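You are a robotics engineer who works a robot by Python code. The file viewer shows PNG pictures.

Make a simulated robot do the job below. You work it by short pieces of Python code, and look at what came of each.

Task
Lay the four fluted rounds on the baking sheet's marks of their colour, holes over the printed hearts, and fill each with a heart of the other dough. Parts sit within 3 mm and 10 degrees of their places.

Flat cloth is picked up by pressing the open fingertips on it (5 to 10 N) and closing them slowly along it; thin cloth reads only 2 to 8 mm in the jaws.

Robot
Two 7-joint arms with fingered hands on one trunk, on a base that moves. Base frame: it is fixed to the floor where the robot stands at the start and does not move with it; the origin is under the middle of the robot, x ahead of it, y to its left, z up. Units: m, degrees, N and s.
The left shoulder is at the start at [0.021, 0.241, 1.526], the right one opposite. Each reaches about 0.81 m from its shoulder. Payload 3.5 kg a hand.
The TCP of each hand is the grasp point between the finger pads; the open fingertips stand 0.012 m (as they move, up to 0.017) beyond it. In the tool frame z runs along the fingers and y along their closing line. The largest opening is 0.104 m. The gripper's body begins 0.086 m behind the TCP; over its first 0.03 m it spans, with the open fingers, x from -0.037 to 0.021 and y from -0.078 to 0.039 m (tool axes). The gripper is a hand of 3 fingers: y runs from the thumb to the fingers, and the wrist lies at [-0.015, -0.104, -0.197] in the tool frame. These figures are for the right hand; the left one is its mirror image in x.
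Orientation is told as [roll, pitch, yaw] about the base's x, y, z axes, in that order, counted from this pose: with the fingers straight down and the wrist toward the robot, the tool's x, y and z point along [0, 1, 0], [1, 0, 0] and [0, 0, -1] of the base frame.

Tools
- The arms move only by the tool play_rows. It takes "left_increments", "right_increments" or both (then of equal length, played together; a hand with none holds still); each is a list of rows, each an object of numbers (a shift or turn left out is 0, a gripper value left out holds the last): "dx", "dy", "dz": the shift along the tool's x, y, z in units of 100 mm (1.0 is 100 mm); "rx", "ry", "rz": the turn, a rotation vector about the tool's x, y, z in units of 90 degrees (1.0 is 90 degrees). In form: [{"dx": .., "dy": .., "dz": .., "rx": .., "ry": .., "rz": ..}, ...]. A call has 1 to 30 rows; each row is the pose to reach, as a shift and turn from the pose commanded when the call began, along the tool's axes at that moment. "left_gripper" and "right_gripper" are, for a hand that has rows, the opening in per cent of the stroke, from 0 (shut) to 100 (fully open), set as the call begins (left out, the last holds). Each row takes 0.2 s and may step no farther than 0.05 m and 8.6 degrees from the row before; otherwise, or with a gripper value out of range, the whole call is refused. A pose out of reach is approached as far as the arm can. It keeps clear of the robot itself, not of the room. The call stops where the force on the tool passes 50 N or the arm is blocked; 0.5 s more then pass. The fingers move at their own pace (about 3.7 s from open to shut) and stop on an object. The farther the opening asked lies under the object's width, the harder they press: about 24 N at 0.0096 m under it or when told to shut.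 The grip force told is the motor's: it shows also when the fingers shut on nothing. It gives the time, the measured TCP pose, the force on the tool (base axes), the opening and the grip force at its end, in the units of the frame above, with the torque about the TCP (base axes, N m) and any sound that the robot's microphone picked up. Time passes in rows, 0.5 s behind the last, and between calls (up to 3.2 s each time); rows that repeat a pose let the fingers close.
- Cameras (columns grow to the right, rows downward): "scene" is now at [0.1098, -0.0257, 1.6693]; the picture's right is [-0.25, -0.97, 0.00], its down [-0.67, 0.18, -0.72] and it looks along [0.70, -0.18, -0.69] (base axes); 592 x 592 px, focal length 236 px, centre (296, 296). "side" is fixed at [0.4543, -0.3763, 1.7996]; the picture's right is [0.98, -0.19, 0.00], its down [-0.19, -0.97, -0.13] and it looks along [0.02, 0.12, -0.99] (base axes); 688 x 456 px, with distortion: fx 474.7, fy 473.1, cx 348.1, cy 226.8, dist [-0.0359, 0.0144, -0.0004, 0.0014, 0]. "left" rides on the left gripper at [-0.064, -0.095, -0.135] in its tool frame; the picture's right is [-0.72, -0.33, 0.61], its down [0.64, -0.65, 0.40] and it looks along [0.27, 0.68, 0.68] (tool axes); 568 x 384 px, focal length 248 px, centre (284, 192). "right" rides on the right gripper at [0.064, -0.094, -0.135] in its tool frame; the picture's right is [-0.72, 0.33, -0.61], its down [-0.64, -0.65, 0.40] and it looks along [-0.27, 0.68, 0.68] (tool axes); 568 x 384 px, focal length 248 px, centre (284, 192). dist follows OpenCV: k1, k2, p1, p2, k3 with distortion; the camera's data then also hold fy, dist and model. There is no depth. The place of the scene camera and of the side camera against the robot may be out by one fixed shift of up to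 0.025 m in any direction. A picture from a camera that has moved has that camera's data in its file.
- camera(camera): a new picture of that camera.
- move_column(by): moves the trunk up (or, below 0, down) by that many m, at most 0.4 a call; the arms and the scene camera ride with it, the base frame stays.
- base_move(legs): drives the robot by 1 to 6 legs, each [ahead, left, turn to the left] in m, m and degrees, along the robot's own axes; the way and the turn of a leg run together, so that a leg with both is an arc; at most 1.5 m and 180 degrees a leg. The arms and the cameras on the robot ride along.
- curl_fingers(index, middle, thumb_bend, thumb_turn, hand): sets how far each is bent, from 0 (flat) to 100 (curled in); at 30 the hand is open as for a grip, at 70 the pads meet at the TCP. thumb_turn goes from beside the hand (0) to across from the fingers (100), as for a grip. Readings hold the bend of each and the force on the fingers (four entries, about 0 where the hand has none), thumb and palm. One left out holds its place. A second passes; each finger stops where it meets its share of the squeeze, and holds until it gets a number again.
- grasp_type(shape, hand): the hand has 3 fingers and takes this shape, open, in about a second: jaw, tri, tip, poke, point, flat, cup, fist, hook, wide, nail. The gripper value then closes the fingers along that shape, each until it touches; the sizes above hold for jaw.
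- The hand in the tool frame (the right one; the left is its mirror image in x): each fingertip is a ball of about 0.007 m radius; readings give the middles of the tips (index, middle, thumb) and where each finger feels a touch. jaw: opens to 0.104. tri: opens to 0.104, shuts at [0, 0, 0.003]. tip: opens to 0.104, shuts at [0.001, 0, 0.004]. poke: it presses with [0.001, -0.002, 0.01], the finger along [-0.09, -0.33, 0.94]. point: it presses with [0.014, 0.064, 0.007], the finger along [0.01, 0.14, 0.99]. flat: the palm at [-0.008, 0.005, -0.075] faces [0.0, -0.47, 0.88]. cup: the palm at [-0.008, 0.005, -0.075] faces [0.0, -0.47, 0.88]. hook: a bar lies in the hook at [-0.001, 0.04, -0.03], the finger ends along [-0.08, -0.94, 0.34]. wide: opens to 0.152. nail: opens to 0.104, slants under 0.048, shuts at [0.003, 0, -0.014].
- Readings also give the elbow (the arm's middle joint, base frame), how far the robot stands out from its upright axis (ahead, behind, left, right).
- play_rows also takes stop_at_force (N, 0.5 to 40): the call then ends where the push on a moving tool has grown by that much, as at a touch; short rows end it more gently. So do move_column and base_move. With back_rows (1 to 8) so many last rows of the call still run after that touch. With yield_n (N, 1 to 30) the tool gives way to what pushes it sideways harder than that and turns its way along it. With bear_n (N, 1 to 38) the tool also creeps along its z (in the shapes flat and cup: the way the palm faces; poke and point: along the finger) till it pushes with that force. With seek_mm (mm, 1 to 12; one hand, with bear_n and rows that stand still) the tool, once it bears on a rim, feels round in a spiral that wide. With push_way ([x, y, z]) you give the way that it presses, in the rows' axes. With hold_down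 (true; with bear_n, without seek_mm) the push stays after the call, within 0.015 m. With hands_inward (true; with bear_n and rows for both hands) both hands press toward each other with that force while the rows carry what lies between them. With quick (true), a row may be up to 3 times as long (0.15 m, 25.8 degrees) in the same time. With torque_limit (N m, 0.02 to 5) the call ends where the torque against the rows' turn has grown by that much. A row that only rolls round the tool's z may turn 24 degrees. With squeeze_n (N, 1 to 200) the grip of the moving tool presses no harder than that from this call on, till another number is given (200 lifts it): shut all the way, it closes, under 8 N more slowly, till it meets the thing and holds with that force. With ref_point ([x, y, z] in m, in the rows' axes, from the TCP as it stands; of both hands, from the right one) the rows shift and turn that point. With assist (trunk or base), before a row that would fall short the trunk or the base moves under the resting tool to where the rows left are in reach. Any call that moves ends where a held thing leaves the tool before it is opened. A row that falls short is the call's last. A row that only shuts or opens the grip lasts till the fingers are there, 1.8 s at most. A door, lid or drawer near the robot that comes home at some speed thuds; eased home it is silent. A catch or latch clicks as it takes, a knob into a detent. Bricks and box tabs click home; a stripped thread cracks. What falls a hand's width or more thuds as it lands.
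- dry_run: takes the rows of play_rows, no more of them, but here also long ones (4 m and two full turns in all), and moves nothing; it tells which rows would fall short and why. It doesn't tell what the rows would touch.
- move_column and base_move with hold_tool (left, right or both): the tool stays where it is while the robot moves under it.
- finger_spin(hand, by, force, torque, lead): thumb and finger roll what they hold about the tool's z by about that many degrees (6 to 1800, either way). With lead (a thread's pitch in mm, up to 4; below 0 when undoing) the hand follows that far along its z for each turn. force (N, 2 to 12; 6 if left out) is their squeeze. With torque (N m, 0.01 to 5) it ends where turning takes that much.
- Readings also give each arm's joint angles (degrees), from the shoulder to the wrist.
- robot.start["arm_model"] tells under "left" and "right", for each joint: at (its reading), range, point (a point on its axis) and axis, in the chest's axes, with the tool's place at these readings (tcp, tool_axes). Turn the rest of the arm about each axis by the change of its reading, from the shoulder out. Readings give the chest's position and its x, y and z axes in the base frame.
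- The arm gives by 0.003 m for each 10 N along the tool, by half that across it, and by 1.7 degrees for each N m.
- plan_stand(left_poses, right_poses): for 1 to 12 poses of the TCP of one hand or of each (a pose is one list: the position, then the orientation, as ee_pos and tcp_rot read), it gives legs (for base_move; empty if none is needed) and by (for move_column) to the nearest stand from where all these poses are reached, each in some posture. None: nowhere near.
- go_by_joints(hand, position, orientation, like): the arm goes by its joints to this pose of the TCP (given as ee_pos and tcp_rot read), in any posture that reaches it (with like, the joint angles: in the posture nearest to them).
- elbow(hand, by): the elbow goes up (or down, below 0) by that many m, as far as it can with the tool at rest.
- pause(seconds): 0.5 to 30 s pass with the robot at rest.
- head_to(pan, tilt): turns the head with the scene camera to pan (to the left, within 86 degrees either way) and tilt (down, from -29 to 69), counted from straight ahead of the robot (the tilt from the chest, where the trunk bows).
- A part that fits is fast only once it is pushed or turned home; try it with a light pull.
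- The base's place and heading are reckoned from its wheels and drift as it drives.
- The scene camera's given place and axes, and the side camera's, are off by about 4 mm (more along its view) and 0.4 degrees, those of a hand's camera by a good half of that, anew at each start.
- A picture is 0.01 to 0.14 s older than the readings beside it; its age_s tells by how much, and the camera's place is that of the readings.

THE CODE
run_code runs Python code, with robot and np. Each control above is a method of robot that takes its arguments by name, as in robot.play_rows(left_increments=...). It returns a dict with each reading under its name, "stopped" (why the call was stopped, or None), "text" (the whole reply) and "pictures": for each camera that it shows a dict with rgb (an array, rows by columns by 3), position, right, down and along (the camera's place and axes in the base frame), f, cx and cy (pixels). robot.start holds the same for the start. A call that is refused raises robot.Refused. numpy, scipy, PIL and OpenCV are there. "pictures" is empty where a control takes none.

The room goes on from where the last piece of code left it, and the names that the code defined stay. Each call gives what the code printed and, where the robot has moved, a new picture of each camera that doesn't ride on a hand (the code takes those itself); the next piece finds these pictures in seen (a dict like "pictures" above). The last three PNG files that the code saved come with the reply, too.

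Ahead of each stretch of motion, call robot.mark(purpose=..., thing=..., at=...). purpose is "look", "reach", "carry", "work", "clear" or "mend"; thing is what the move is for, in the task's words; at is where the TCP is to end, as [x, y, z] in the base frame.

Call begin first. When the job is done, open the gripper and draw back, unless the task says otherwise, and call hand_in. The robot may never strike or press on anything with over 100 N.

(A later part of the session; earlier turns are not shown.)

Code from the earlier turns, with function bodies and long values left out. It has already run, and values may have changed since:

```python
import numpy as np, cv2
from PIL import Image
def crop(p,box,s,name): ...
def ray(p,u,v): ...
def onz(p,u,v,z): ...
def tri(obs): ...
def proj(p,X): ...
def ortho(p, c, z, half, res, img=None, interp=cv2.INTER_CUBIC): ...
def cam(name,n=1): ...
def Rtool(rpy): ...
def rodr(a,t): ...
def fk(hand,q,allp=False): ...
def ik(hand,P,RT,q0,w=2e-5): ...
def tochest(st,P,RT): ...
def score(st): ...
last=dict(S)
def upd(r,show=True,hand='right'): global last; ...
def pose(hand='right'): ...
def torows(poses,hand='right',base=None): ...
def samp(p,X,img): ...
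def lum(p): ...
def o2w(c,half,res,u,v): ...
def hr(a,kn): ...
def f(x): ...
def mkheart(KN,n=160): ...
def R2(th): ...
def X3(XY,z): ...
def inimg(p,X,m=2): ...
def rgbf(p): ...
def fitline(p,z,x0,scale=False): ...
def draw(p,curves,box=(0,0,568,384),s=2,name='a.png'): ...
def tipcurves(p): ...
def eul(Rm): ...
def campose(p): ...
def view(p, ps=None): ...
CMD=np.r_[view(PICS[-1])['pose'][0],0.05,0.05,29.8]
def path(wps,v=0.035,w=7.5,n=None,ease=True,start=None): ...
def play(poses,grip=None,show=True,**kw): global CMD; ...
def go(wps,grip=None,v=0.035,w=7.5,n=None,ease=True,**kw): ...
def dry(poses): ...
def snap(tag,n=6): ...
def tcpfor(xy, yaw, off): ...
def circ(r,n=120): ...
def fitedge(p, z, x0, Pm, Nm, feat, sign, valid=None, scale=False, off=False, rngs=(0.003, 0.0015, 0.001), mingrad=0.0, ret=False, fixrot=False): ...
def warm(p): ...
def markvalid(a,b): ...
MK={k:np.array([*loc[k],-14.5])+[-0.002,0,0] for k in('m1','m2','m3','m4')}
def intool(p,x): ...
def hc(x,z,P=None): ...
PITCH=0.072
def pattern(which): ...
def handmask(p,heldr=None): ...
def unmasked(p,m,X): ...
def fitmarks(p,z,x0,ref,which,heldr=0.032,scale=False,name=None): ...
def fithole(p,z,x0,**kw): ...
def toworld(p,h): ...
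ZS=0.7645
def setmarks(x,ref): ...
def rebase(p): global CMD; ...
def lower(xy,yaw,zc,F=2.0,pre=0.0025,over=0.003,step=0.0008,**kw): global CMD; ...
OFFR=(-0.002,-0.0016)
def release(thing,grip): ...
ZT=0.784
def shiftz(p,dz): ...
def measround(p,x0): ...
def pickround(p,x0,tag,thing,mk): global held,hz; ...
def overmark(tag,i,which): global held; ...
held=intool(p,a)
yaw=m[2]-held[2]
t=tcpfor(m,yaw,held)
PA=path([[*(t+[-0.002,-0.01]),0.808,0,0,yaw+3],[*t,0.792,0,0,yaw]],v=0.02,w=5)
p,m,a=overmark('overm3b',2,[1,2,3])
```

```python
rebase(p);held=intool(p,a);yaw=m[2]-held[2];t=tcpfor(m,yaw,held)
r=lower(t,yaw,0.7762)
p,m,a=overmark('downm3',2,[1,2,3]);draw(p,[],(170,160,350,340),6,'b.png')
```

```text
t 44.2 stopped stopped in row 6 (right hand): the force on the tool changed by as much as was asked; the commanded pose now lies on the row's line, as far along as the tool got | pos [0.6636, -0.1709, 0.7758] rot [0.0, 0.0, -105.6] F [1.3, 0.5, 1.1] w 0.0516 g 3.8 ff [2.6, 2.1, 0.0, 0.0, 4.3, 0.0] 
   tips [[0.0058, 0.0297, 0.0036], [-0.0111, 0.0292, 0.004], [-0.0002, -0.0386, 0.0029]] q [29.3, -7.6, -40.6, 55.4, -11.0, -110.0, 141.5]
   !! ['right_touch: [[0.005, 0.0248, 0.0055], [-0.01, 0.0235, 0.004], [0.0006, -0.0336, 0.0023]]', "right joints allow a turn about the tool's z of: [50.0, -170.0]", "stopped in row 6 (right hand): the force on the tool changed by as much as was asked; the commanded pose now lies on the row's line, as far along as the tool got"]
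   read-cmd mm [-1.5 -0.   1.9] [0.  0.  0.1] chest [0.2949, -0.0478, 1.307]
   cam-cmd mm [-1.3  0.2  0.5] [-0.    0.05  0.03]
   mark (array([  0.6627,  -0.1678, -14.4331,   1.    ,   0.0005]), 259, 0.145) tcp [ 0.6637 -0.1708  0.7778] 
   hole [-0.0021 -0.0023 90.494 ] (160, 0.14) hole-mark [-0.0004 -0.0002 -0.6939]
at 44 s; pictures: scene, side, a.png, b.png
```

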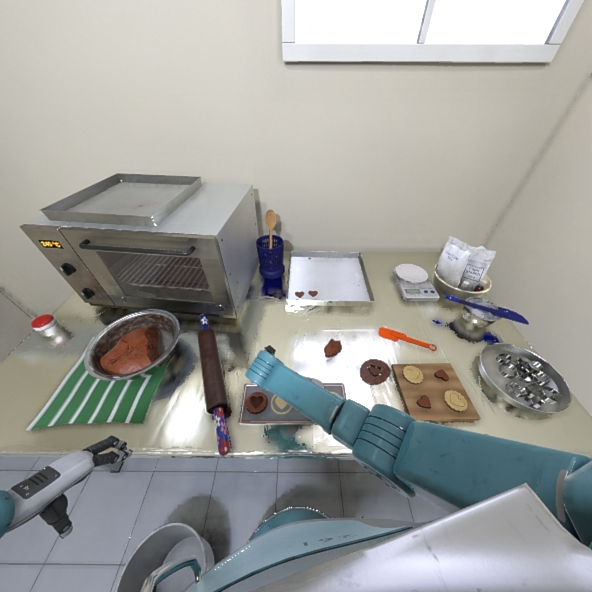

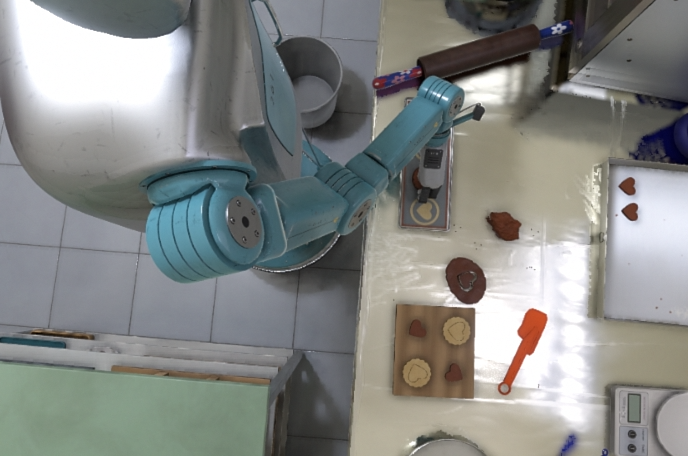

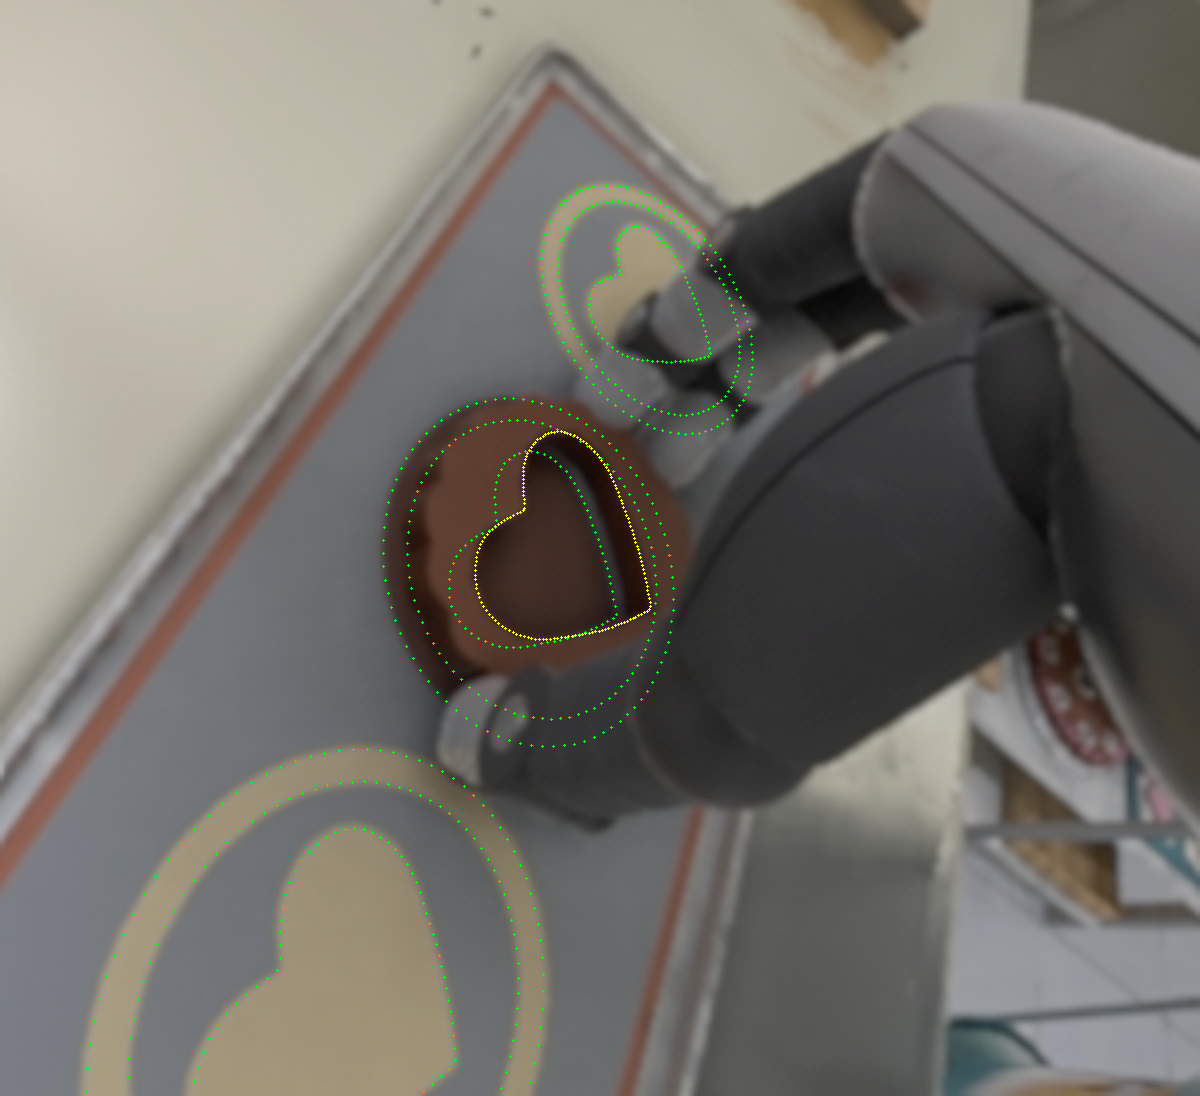

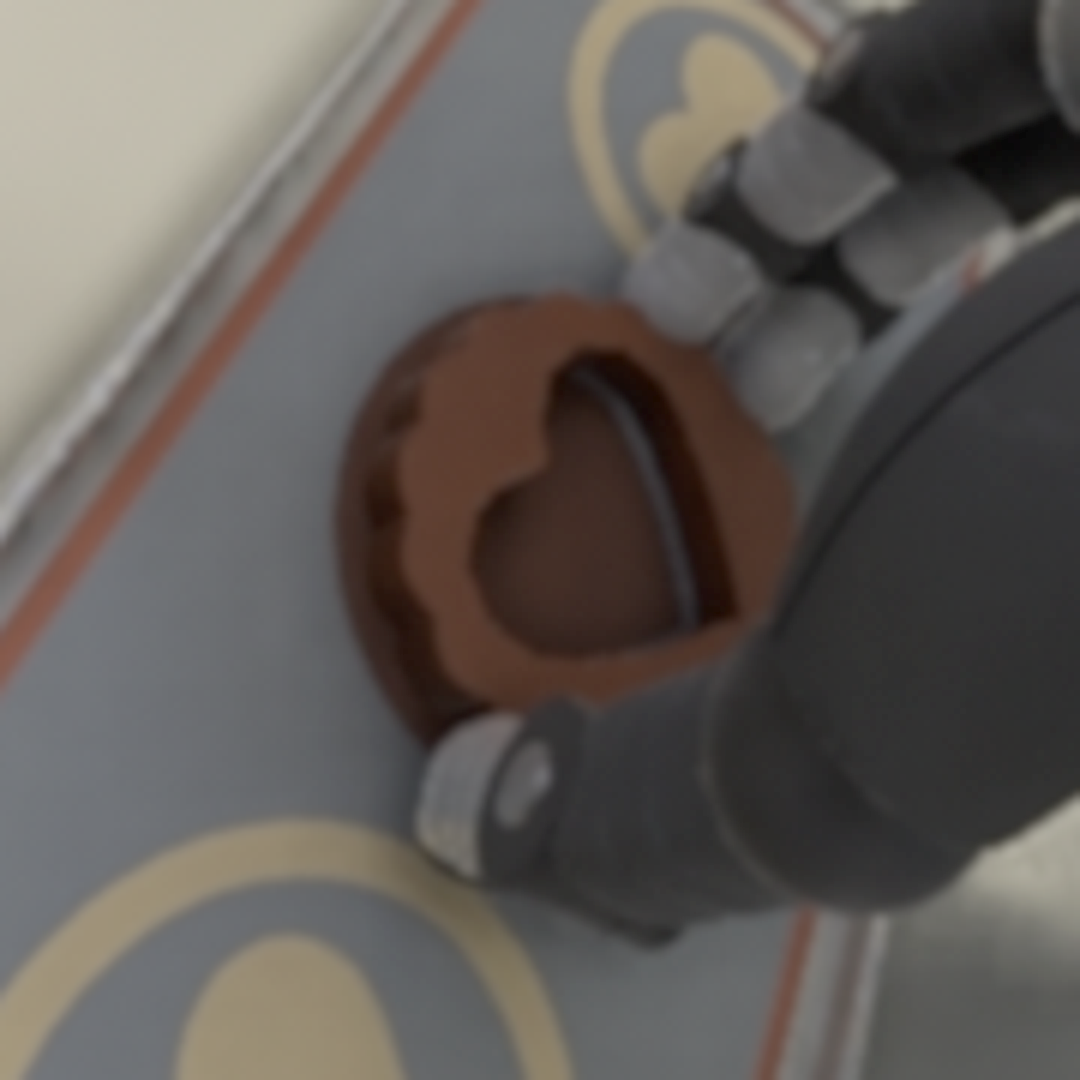

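```python
def atcontact(p,i,which):
    p=shiftz(p,ZS+0.0118-p['pose'][0][2]);k=('m1','m2','m3','m4')[i]
    m=fitmarks(p,ZS,MK[k],i,which,scale=True);a=fithole(p,p['pose'][0][2]-hz,toworld(p,held));print('   at contact hole-mark',(a[0]-m[0])[:3],m[0][3]);return (m[0]-a[0])[:3]
d=atcontact(p,2,[1,2,3])
r=play([CMD+[d[0],d[1],0.0002,0,0,0]])
p=snap('downm3b');d=atcontact(p,2,[1,2,3]);draw(p,[],(170,160,350,340),6,'b.png')
B=np.array([0.6597,-0.5056]);C=np.array([0.559,-0.575])
t=tcpfor(B,-20,OFFR)
PA=path([CMD+[0,0,0.018,0,0,0],CMD+[0.005,-0.06,0.05,0,0,22],[t[0],t[1]+0.04,0.83,0,0,-24],[*t,0.803,0,0,-20]],w=6.5);dry(PA)
```

```text
at contact hole-mark [-0.0012 -0.001  -0.6842] 0.9901541592596079
t 44.7 stopped None | pos [0.6656, -0.1712, 0.7762] rot [0.0, 0.0, -105.6] F [0.3, 0.0, 0.8] w 0.0517 g 3.8 ff [3.2, 2.0, 0.0, 0.0, 4.2, 0.1] 
   tips [[0.0058, 0.0297, 0.0036], [-0.0111, 0.0292, 0.004], [-0.0002, -0.0386, 0.0029]] q [29.5, -7.8, -40.5, 54.9, -11.0, -109.8, 141.5]
   !! ['right_touch: [[0.0067, 0.026, 0.0056], [-0.0101, 0.0244, 0.004], [0.0, -0.0331, 0.0029]]', "right joints allow a turn about the tool's z of: [40.0, -180.0]"]
   read-cmd mm [-0.8 -1.3  0.2] [0.  0.  0.1] chest [0.2949, -0.0478, 1.3071]
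   cam-cmd mm [-1.2 -0.3  0.6] [-0.02 -0.03  0.01]
   at contact hole-mark [-0.0002 -0.0004 -0.5084] 0.9912535388539417
every row is in reach
right fingertips at the last pose, as now bent (base frame): [[0.691, -0.51, 0.8], [0.684, -0.526, 0.8], [0.625, -0.493, 0.801]]
at 45 s; pictures: scene, side, b.png
```

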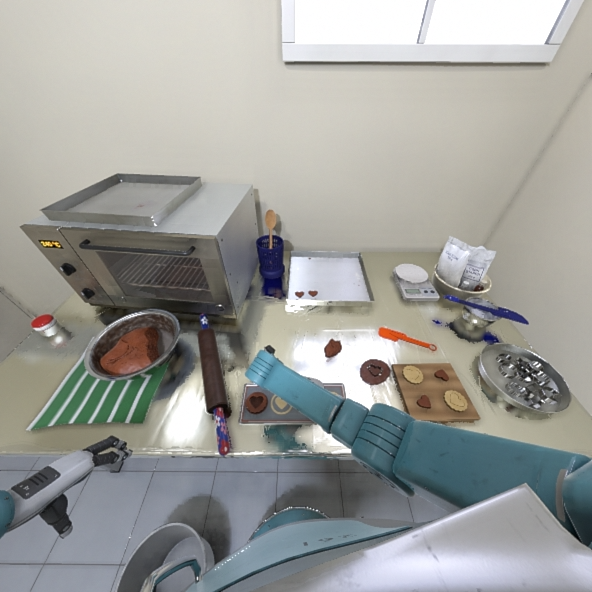

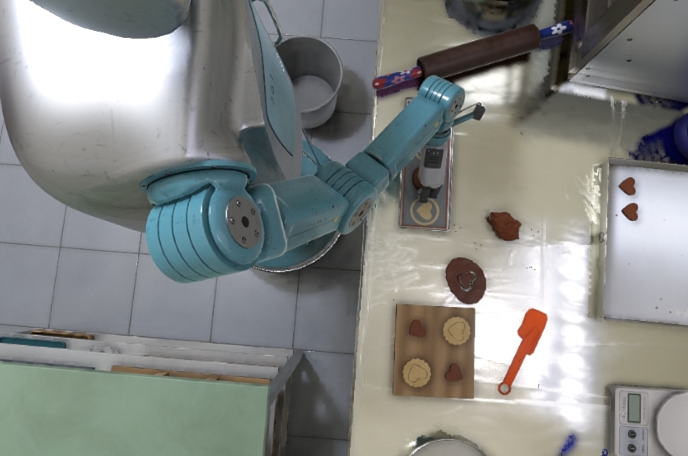

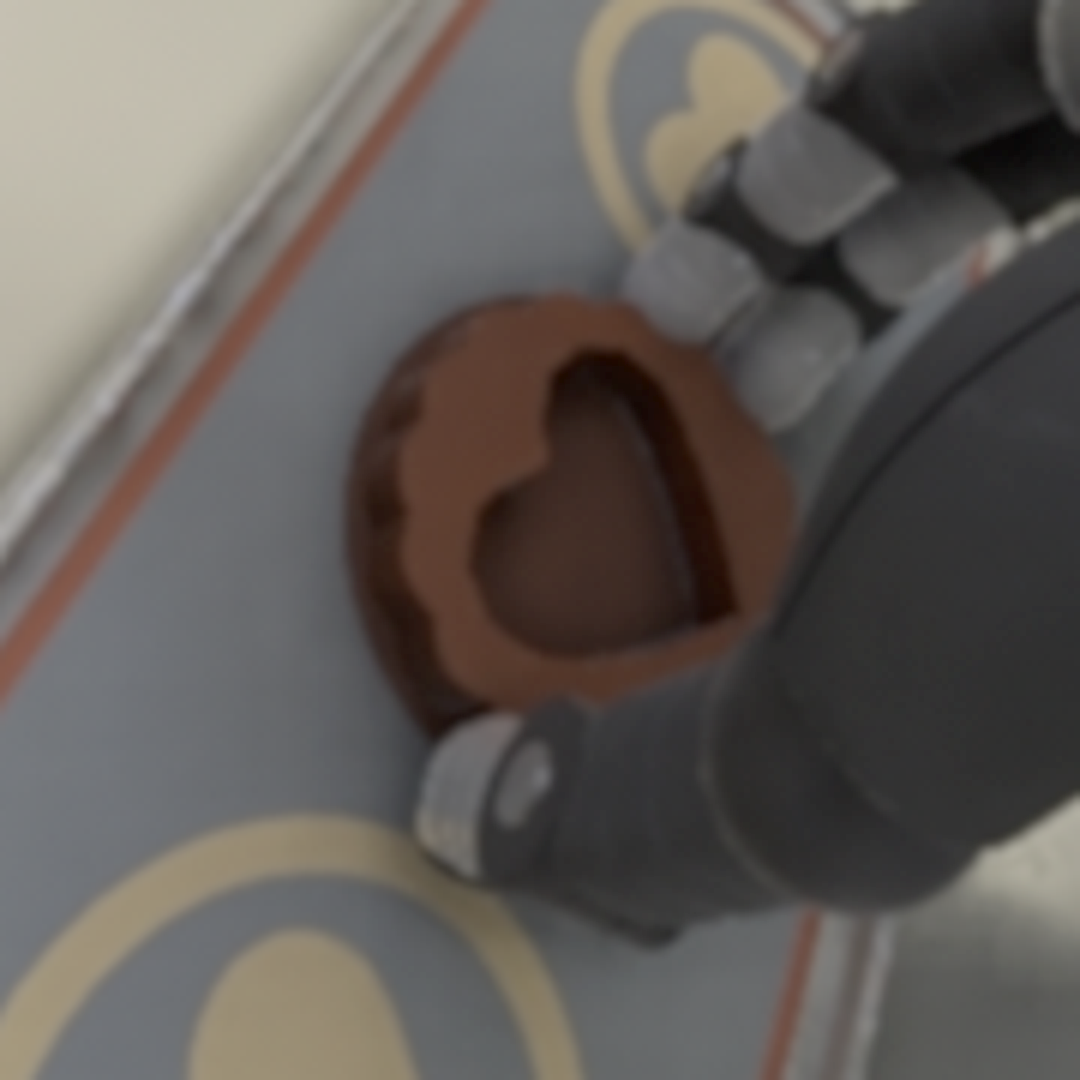

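```python
r=release('brown fluted round',68)
p=snap('relm3');d=atcontact(p,2,[1,2,3])
robot.mark(purpose='reach',thing='light fluted round',at=[*map(float,t),0.789])
r=play(PA)
p=snap('atB');print(fitline(p,0.784,[*B,-20],True))
draw(p,[],(130,160,400,384),4)
s2=cam('side',4);Image.fromarray(ortho(s2,(0.68,-0.137),0.7635,(0.1,0.18),0.0003)).save('c.png')
```

```text
t 46.1 stopped None | pos [0.6658, -0.1711, 0.7763] rot [0.0, 0.0, -105.6] F [0.1, 0.1, 0.0] w 0.0725 g 0.0 ff [0.0, 0.2, 0.1, 0.0, 0.0, 0.1] 
   tips [[0.006, 0.0433, 0.0042], [-0.0112, 0.0416, 0.0042], [0.0006, -0.0435, 0.0031]] q [29.5, -7.8, -40.5, 54.9, -11.0, -109.8, 141.5]
   !! ['left_mean force: [0.02, -0.1, 0.05]', 'right_mean force: [0.11, 0.16, 0.45]', "right joints allow a turn about the tool's z of: [40.0, -180.0]"]
   read-cmd mm [-0.6 -1.2  0.3] [0.  0.  0.1] chest [0.2949, -0.0478, 1.3071]
   cam-cmd mm [-1.  -0.3  0.6] [-0.02  0.01  0.01]
   at contact hole-mark [ 0.0001 -0.0001 -0.6065] 0.9909615039470155
t 50.6 stopped None | pos [0.6602, -0.5064, 0.8033] rot [-0.1, 0.3, -20.2] F [0.7, -0.3, -0.2] w 0.0726 g 0.1 ff [0.0, 0.0, 0.1, 0.0, 0.0, 0.0] 
   tips [[0.0062, 0.043, 0.0038], [-0.0109, 0.0432, 0.0042], [0.0006, -0.0435, 0.0031]] q [44.1, 71.6, -92.4, 93.9, 6.1, -34.4, 101.4]
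   !! ["right joints allow a turn about the tool's z of: [160.0, -110.0]"]
   read-cmd mm [-1.7 -2.1  0.3] [-0.1  0.3 -0.2] chest [0.295, -0.0478, 1.3069]
   cam-cmd mm [-2.6 -2.1  1.1] [-0.07  0.25 -0.21]
(array([  0.657 ,  -0.5066, -19.656 ,   0.9972]), 160, 0.051)
at 51 s; pictures: scene, side, a.png, c.png
```

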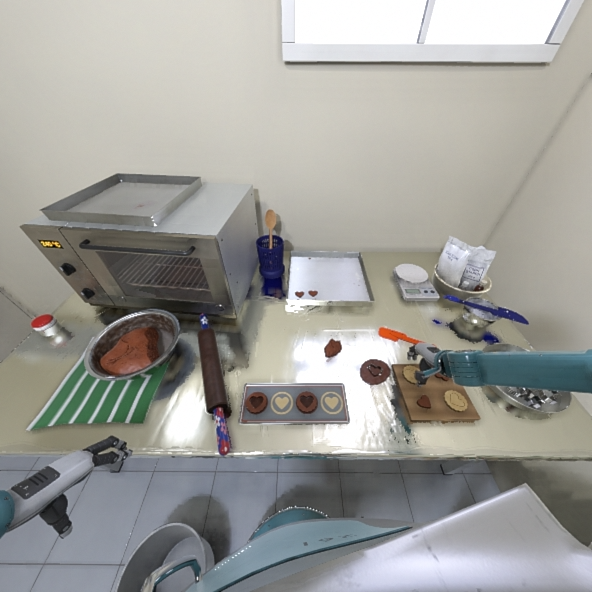

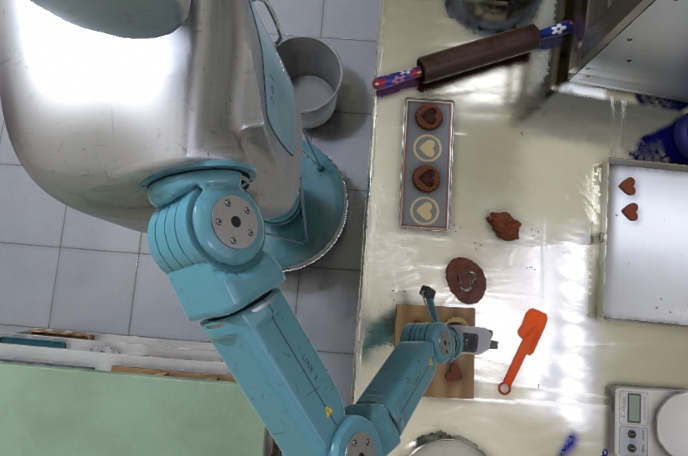

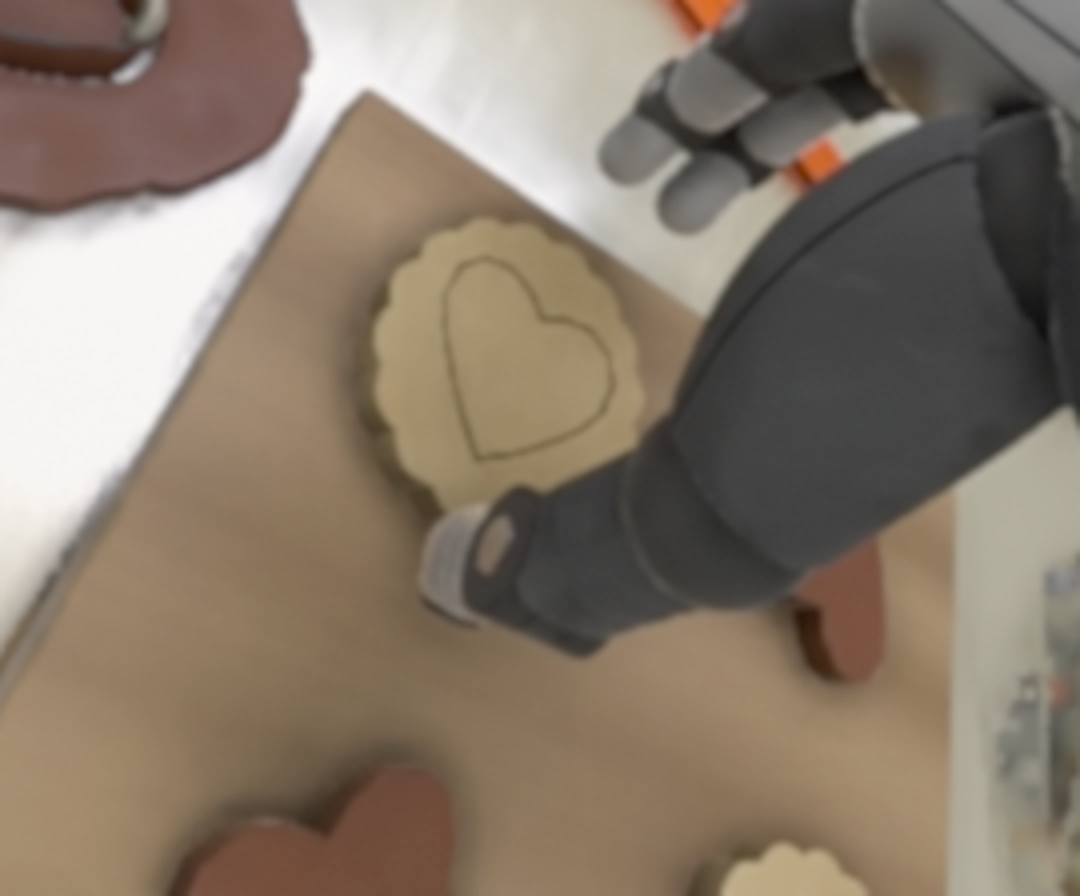

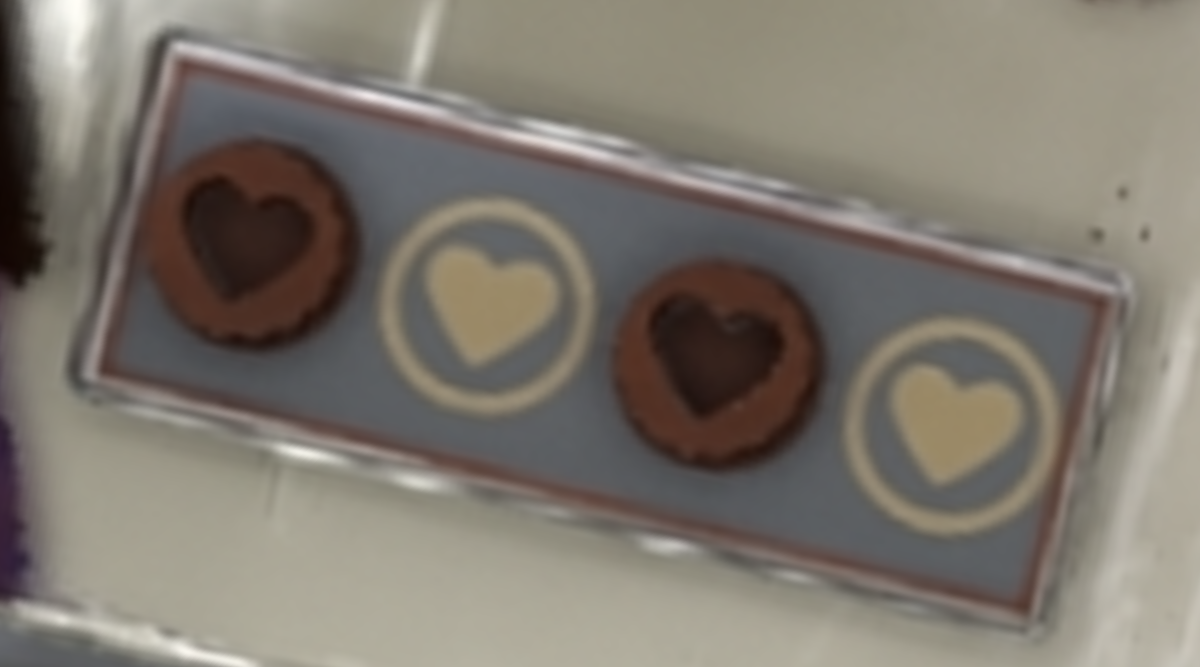

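```python
def pickround(p,x0,tag,thing,mk):
    global held,hz
    p,x=measround(p,x0);rebase(p)
    yaw=x[2]-22.5*round((x[2]-CMD[5])/22.5);t=tcpfor(x,yaw,OFFR)
    r=go([[*t,0.796,0,0,yaw],[*t,0.7893,0,0,yaw]],v=0.005,ease=False)
    r=play([CMD.copy()],grip=0,squeeze_n=4)
    p=snap('grip'+tag);p,x=measround(p,x);held=intool(p,x);hz=p['pose'][0][2]-ZT;print('   held',held,hz)
    if last['right_grasp_force']<3 or last['right_gripper_width']<0.048: print('NO GRIP');return p
    robot.mark(purpose='carry',thing=thing,at=[float(MK[mk][0]),float(MK[mk][1]),0.777])
    c=CMD.copy();r=play([c+[0,0,dz,0,0,0] for dz in (0.002,0.005,0.008,0.012,0.019,0.028)])
    return snap('lift'+tag)
p=pickround(p,[*B,-20],'B','light fluted round','m2')
draw(p,[],(170,160,350,340),6)
setmarks(np.array([0.7008,-0.0305,-14.5]),0)
yaw=-14.5-held[2];t=tcpfor(MK['m2'],yaw,held)
PA=path([[0.655,-0.42,0.84,0,0,yaw-4],[*(t+[-0.002,-0.02]),0.818,0,0,yaw],[*t,0.792,0,0,yaw]]);dry(PA)
```

```text
round [  0.6571  -0.5069 -19.6583   1.    ] 160 0.051 tcp z 0.8041341630904657
t 51.5 stopped None | pos [0.6609, -0.5055, 0.7887] rot [-0.1, 0.3, -19.7] F [0.0, 0.7, 1.3] w 0.0726 g 0.2 ff [0.1, 0.1, 0.0, 0.0, 0.1, 0.0] 
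   tips [[0.0062, 0.043, 0.0038], [-0.0109, 0.0432, 0.0042], [0.0006, -0.0435, 0.0031]] q [42.4, 69.4, -91.9, 90.7, 3.9, -33.1, 103.0]
   !! ["right joints allow a turn about the tool's z of: [150.0, -110.0]"]
   read-cmd mm [ 1.6  0.1 -0.6] [-0.1  0.3 -0. ] chest [0.295, -0.0478, 1.3068]
t 53.0 stopped None | pos [0.6609, -0.5056, 0.7889] rot [-0.1, 0.2, -19.7] F [-0.1, -0.1, -1.3] w 0.0562 g 4.0 ff [2.5, 0.0, 0.1, 0.1, 2.4, 0.1] 
   tips [[0.0059, 0.0317, 0.0036], [-0.0112, 0.0373, 0.0041], [0.0001, -0.0356, 0.003]] q [42.3, 69.4, -91.9, 90.8, 3.8, -33.1, 103.0]
   !! ['left_mean force: [0.04, 0.19, -0.04]', 'right_mean force: [-0.02, 0.16, 0.09]', 'right_touch: [[0.0052, 0.0265, 0.0052], -, [-0.0012, -0.0309, 0.0045]]', "right joints allow a turn about the tool's z of: [150.0, -110.0]"]
   read-cmd mm [ 1.6 -0.  -0.4] [-0.1  0.2 -0. ] chest [0.295, -0.0478, 1.3069]
   cam-cmd mm [1.2 0.9 1.1] [-0.04  0.17 -0.03]
   round [  0.6602  -0.5089 -18.6254   1.    ] 150 0.101 tcp z 0.7894408195296022
   held [-0.0037  0.0008  1.0693] 0.005440819529602181
t 54.6 stopped None | pos [0.6598, -0.5049, 0.8176] rot [-0.1, 0.3, -19.7] F [0.7, -0.4, -0.5] w 0.0545 g 4.2 ff [3.3, 0.0, 0.0, 0.1, 3.1, 0.0] 
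   tips [[0.0059, 0.0317, 0.0036], [-0.0108, 0.0355, 0.0042], [0.001, -0.0354, 0.003]] q [44.6, 73.5, -91.6, 96.8, 7.8, -35.3, 99.1]
   !! ['right_touch: [[0.0049, 0.0272, 0.0043], -, [0.0, -0.0294, 0.0024]]', "right joints allow a turn about the tool's z of: [170.0, -130.0]"]
   read-cmd mm [0.5 0.7 0.3] [-0.1  0.3 -0. ] chest [0.2949, -0.0478, 1.3069]
   cam-cmd mm [-0.2  0.9 -0.3] [-0.12  0.27 -0.07]
every row is in reach
right fingertips at the last pose, as now bent (base frame): [[0.715, -0.098, 0.788], [0.714, -0.116, 0.788], [0.648, -0.085, 0.789]]
at 55 s; pictures: scene, side, a.png
```

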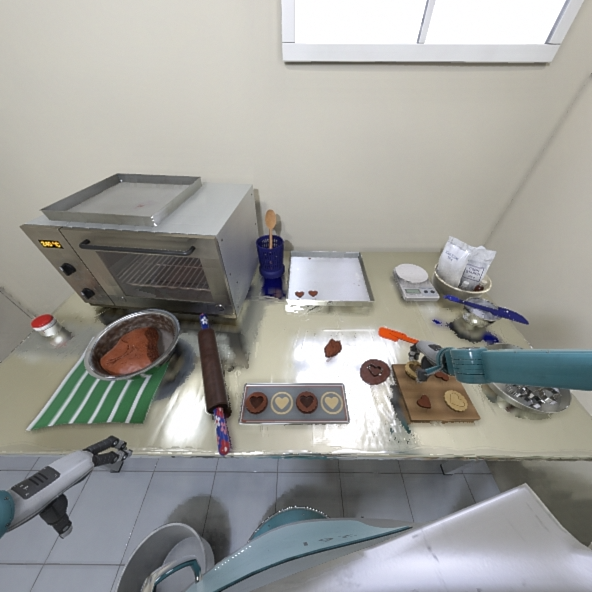

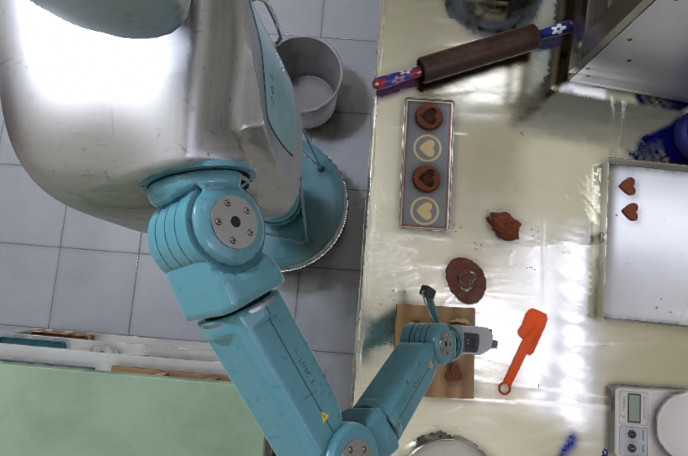

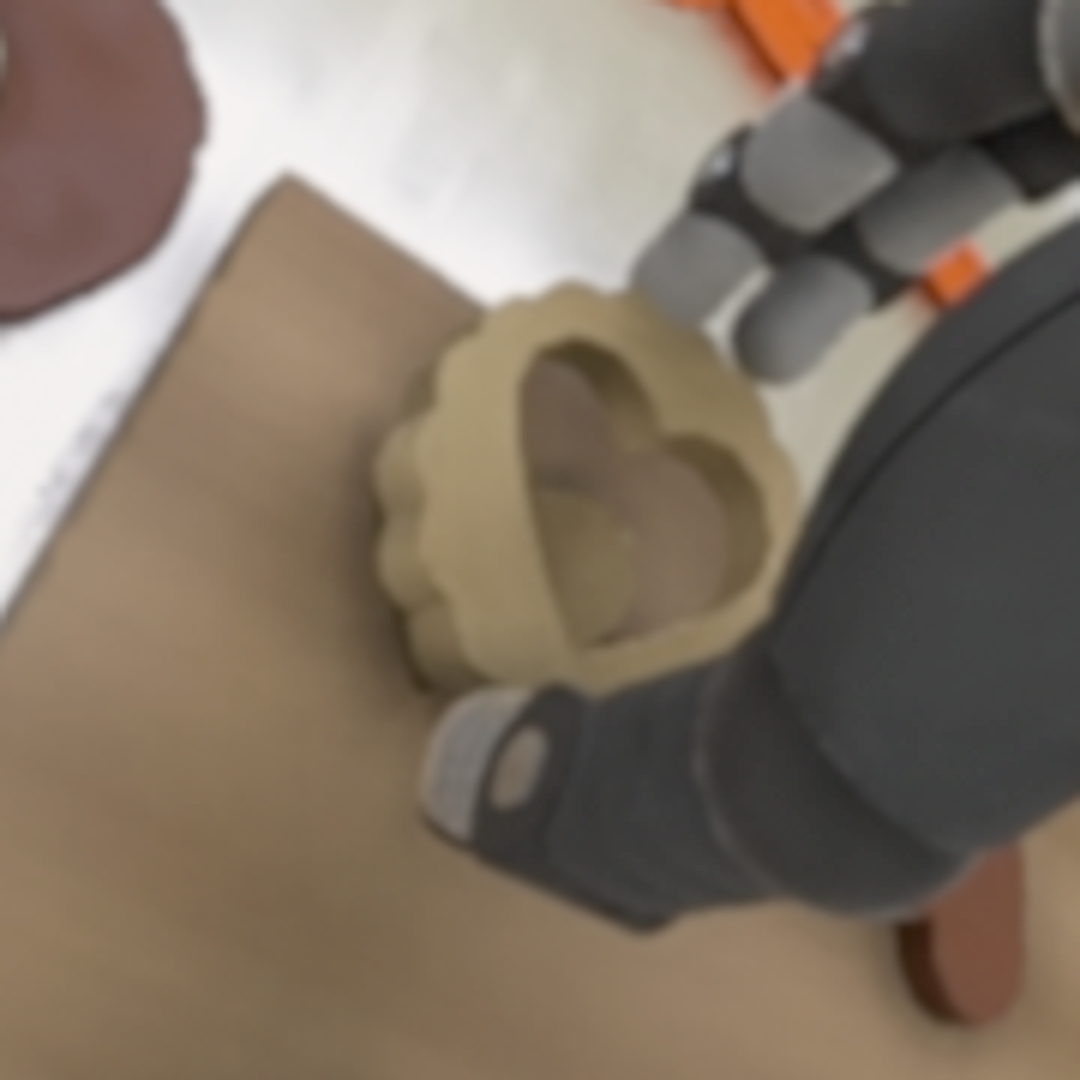

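```python
r=play(PA)
p,m,a=overmark('overm2',1,[1,3]);draw(p,[],(170,160,350,340),6,'b.png')
```

```text
t 58.0 stopped None | pos [0.6803, -0.0956, 0.7921] rot [-0.2, 0.1, -15.3] F [0.9, 0.3, -1.4] w 0.0545 g 3.4 ff [3.4, 0.0, 0.1, 0.0, 3.2, 0.0] 
   tips [[0.0059, 0.0317, 0.0036], [-0.0108, 0.0355, 0.0042], [0.001, -0.0354, 0.003]] q [45.3, 15.3, -92.6, 87.3, 5.7, -81.1, 103.1]
   !! ['right_touch: [[0.0051, 0.0269, 0.0045], -, [-0.0005, -0.0294, 0.003]]', "right joints allow a turn about the tool's z of: [80.0, -100.0]"]
   read-cmd mm [-2.7  0.8  0.1] [-0.2  0.1  0.3] chest [0.295, -0.0477, 1.3068]
   cam-cmd mm [-2.8  1.1  1. ] [-0.13  0.14  0.25]
   mark (array([  0.6828,  -0.1001, -14.4552,   1.    ,   0.0005]), 279, 0.17) tcp [ 0.6802 -0.0955  0.7925] 
   hole [-0.0035  0.0015 -0.6002] (160, 0.103) hole-mark [-0.002   0.0009 -1.4545]
at 58 s; pictures: scene, side, a.png, b.png
```

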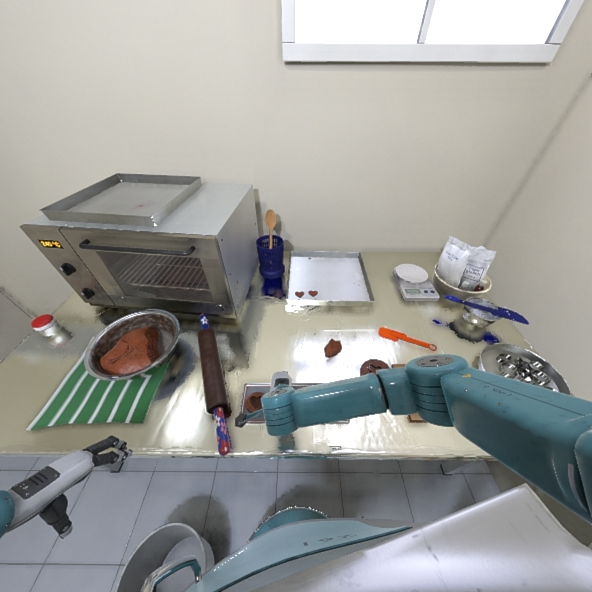

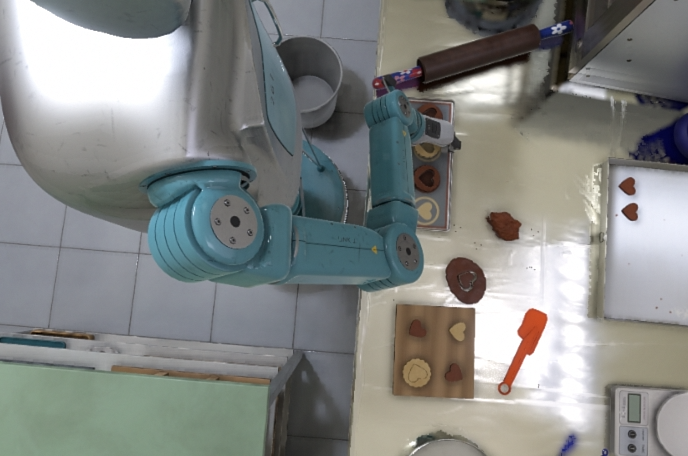

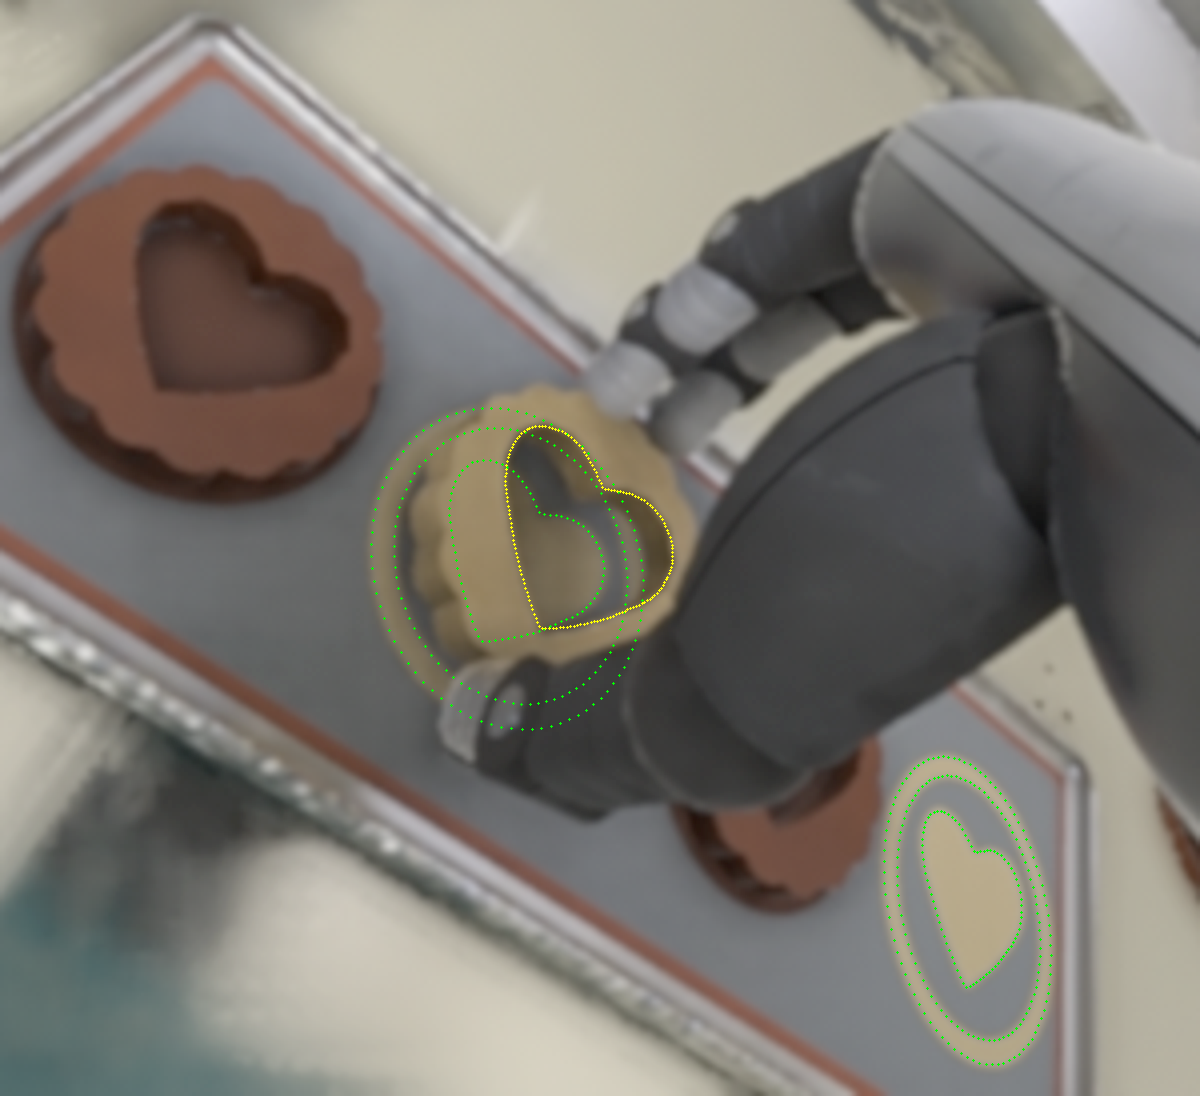

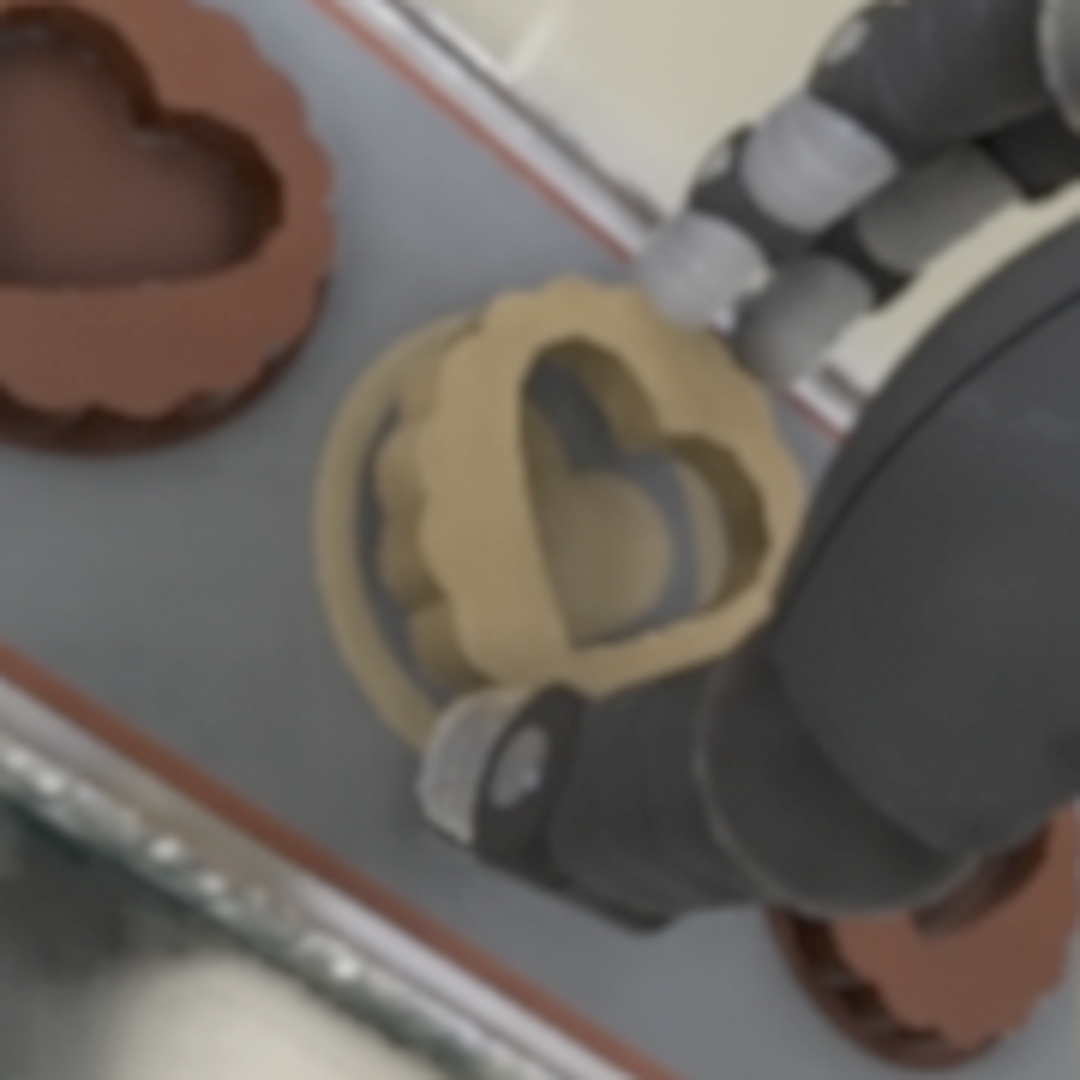

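```python
rebase(p);held=intool(p,a);held[2]=0.4;yaw=m[2]-held[2];t=tcpfor(m,yaw,held)
r=lower(t,yaw,0.7772)
def atcontact(p,i,which):
    p=shiftz(p,ZS+hz+0.0075-p['pose'][0][2]);k=('m1','m2','m3','m4')[i]
    m=fitmarks(p,ZS,MK[k],i,which,scale=True);a=fithole(p,p['pose'][0][2]-hz,toworld(p,held));print('   at contact hole-mark',(a[0]-m[0])[:3],m[0][3]);return (m[0]-a[0])[:3]
p=snap('downm2');d=atcontact(p,1,[1,3]);draw(p,[],(170,160,350,340),6,'b.png')
```

```text
t 60.3 stopped stopped in row 9 (right hand): the force on the tool changed by as much as was asked; the commanded pose now lies on the row's line, as far along as the tool got | pos [0.6839, -0.0955, 0.776] rot [0.0, 0.0, -14.8] F [0.1, -0.3, 0.5] w 0.0544 g 3.9 ff [3.3, 0.7, 0.1, 0.1, 3.2, 0.1] 
   tips [[0.0059, 0.0317, 0.0036], [-0.0108, 0.0355, 0.0042], [0.001, -0.0354, 0.003]] q [44.2, 14.4, -92.9, 83.5, 4.5, -77.8, 103.1]
   !! ['right_touch: [[0.0056, 0.0272, 0.0034], [-0.0077, 0.0347, 0.0125], [0.0001, -0.0299, 0.0029]]', "right joints allow a turn about the tool's z of: [70.0, -150.0]", "stopped in row 9 (right hand): the force on the tool changed by as much as was asked; the commanded pose now lies on the row's line, as far along as the tool got"]
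   read-cmd mm [1.7 0.8 1.1] [0.  0.  0.1] chest [0.295, -0.0478, 1.3068]
   cam-cmd mm [ 1.2 -0.8 -0.5] [0.04 0.13 0.16]
   at contact hole-mark [-0.001   0.0005  0.0586] 1.0043168876431618
at 60 s; pictures: scene, side, b.png
```

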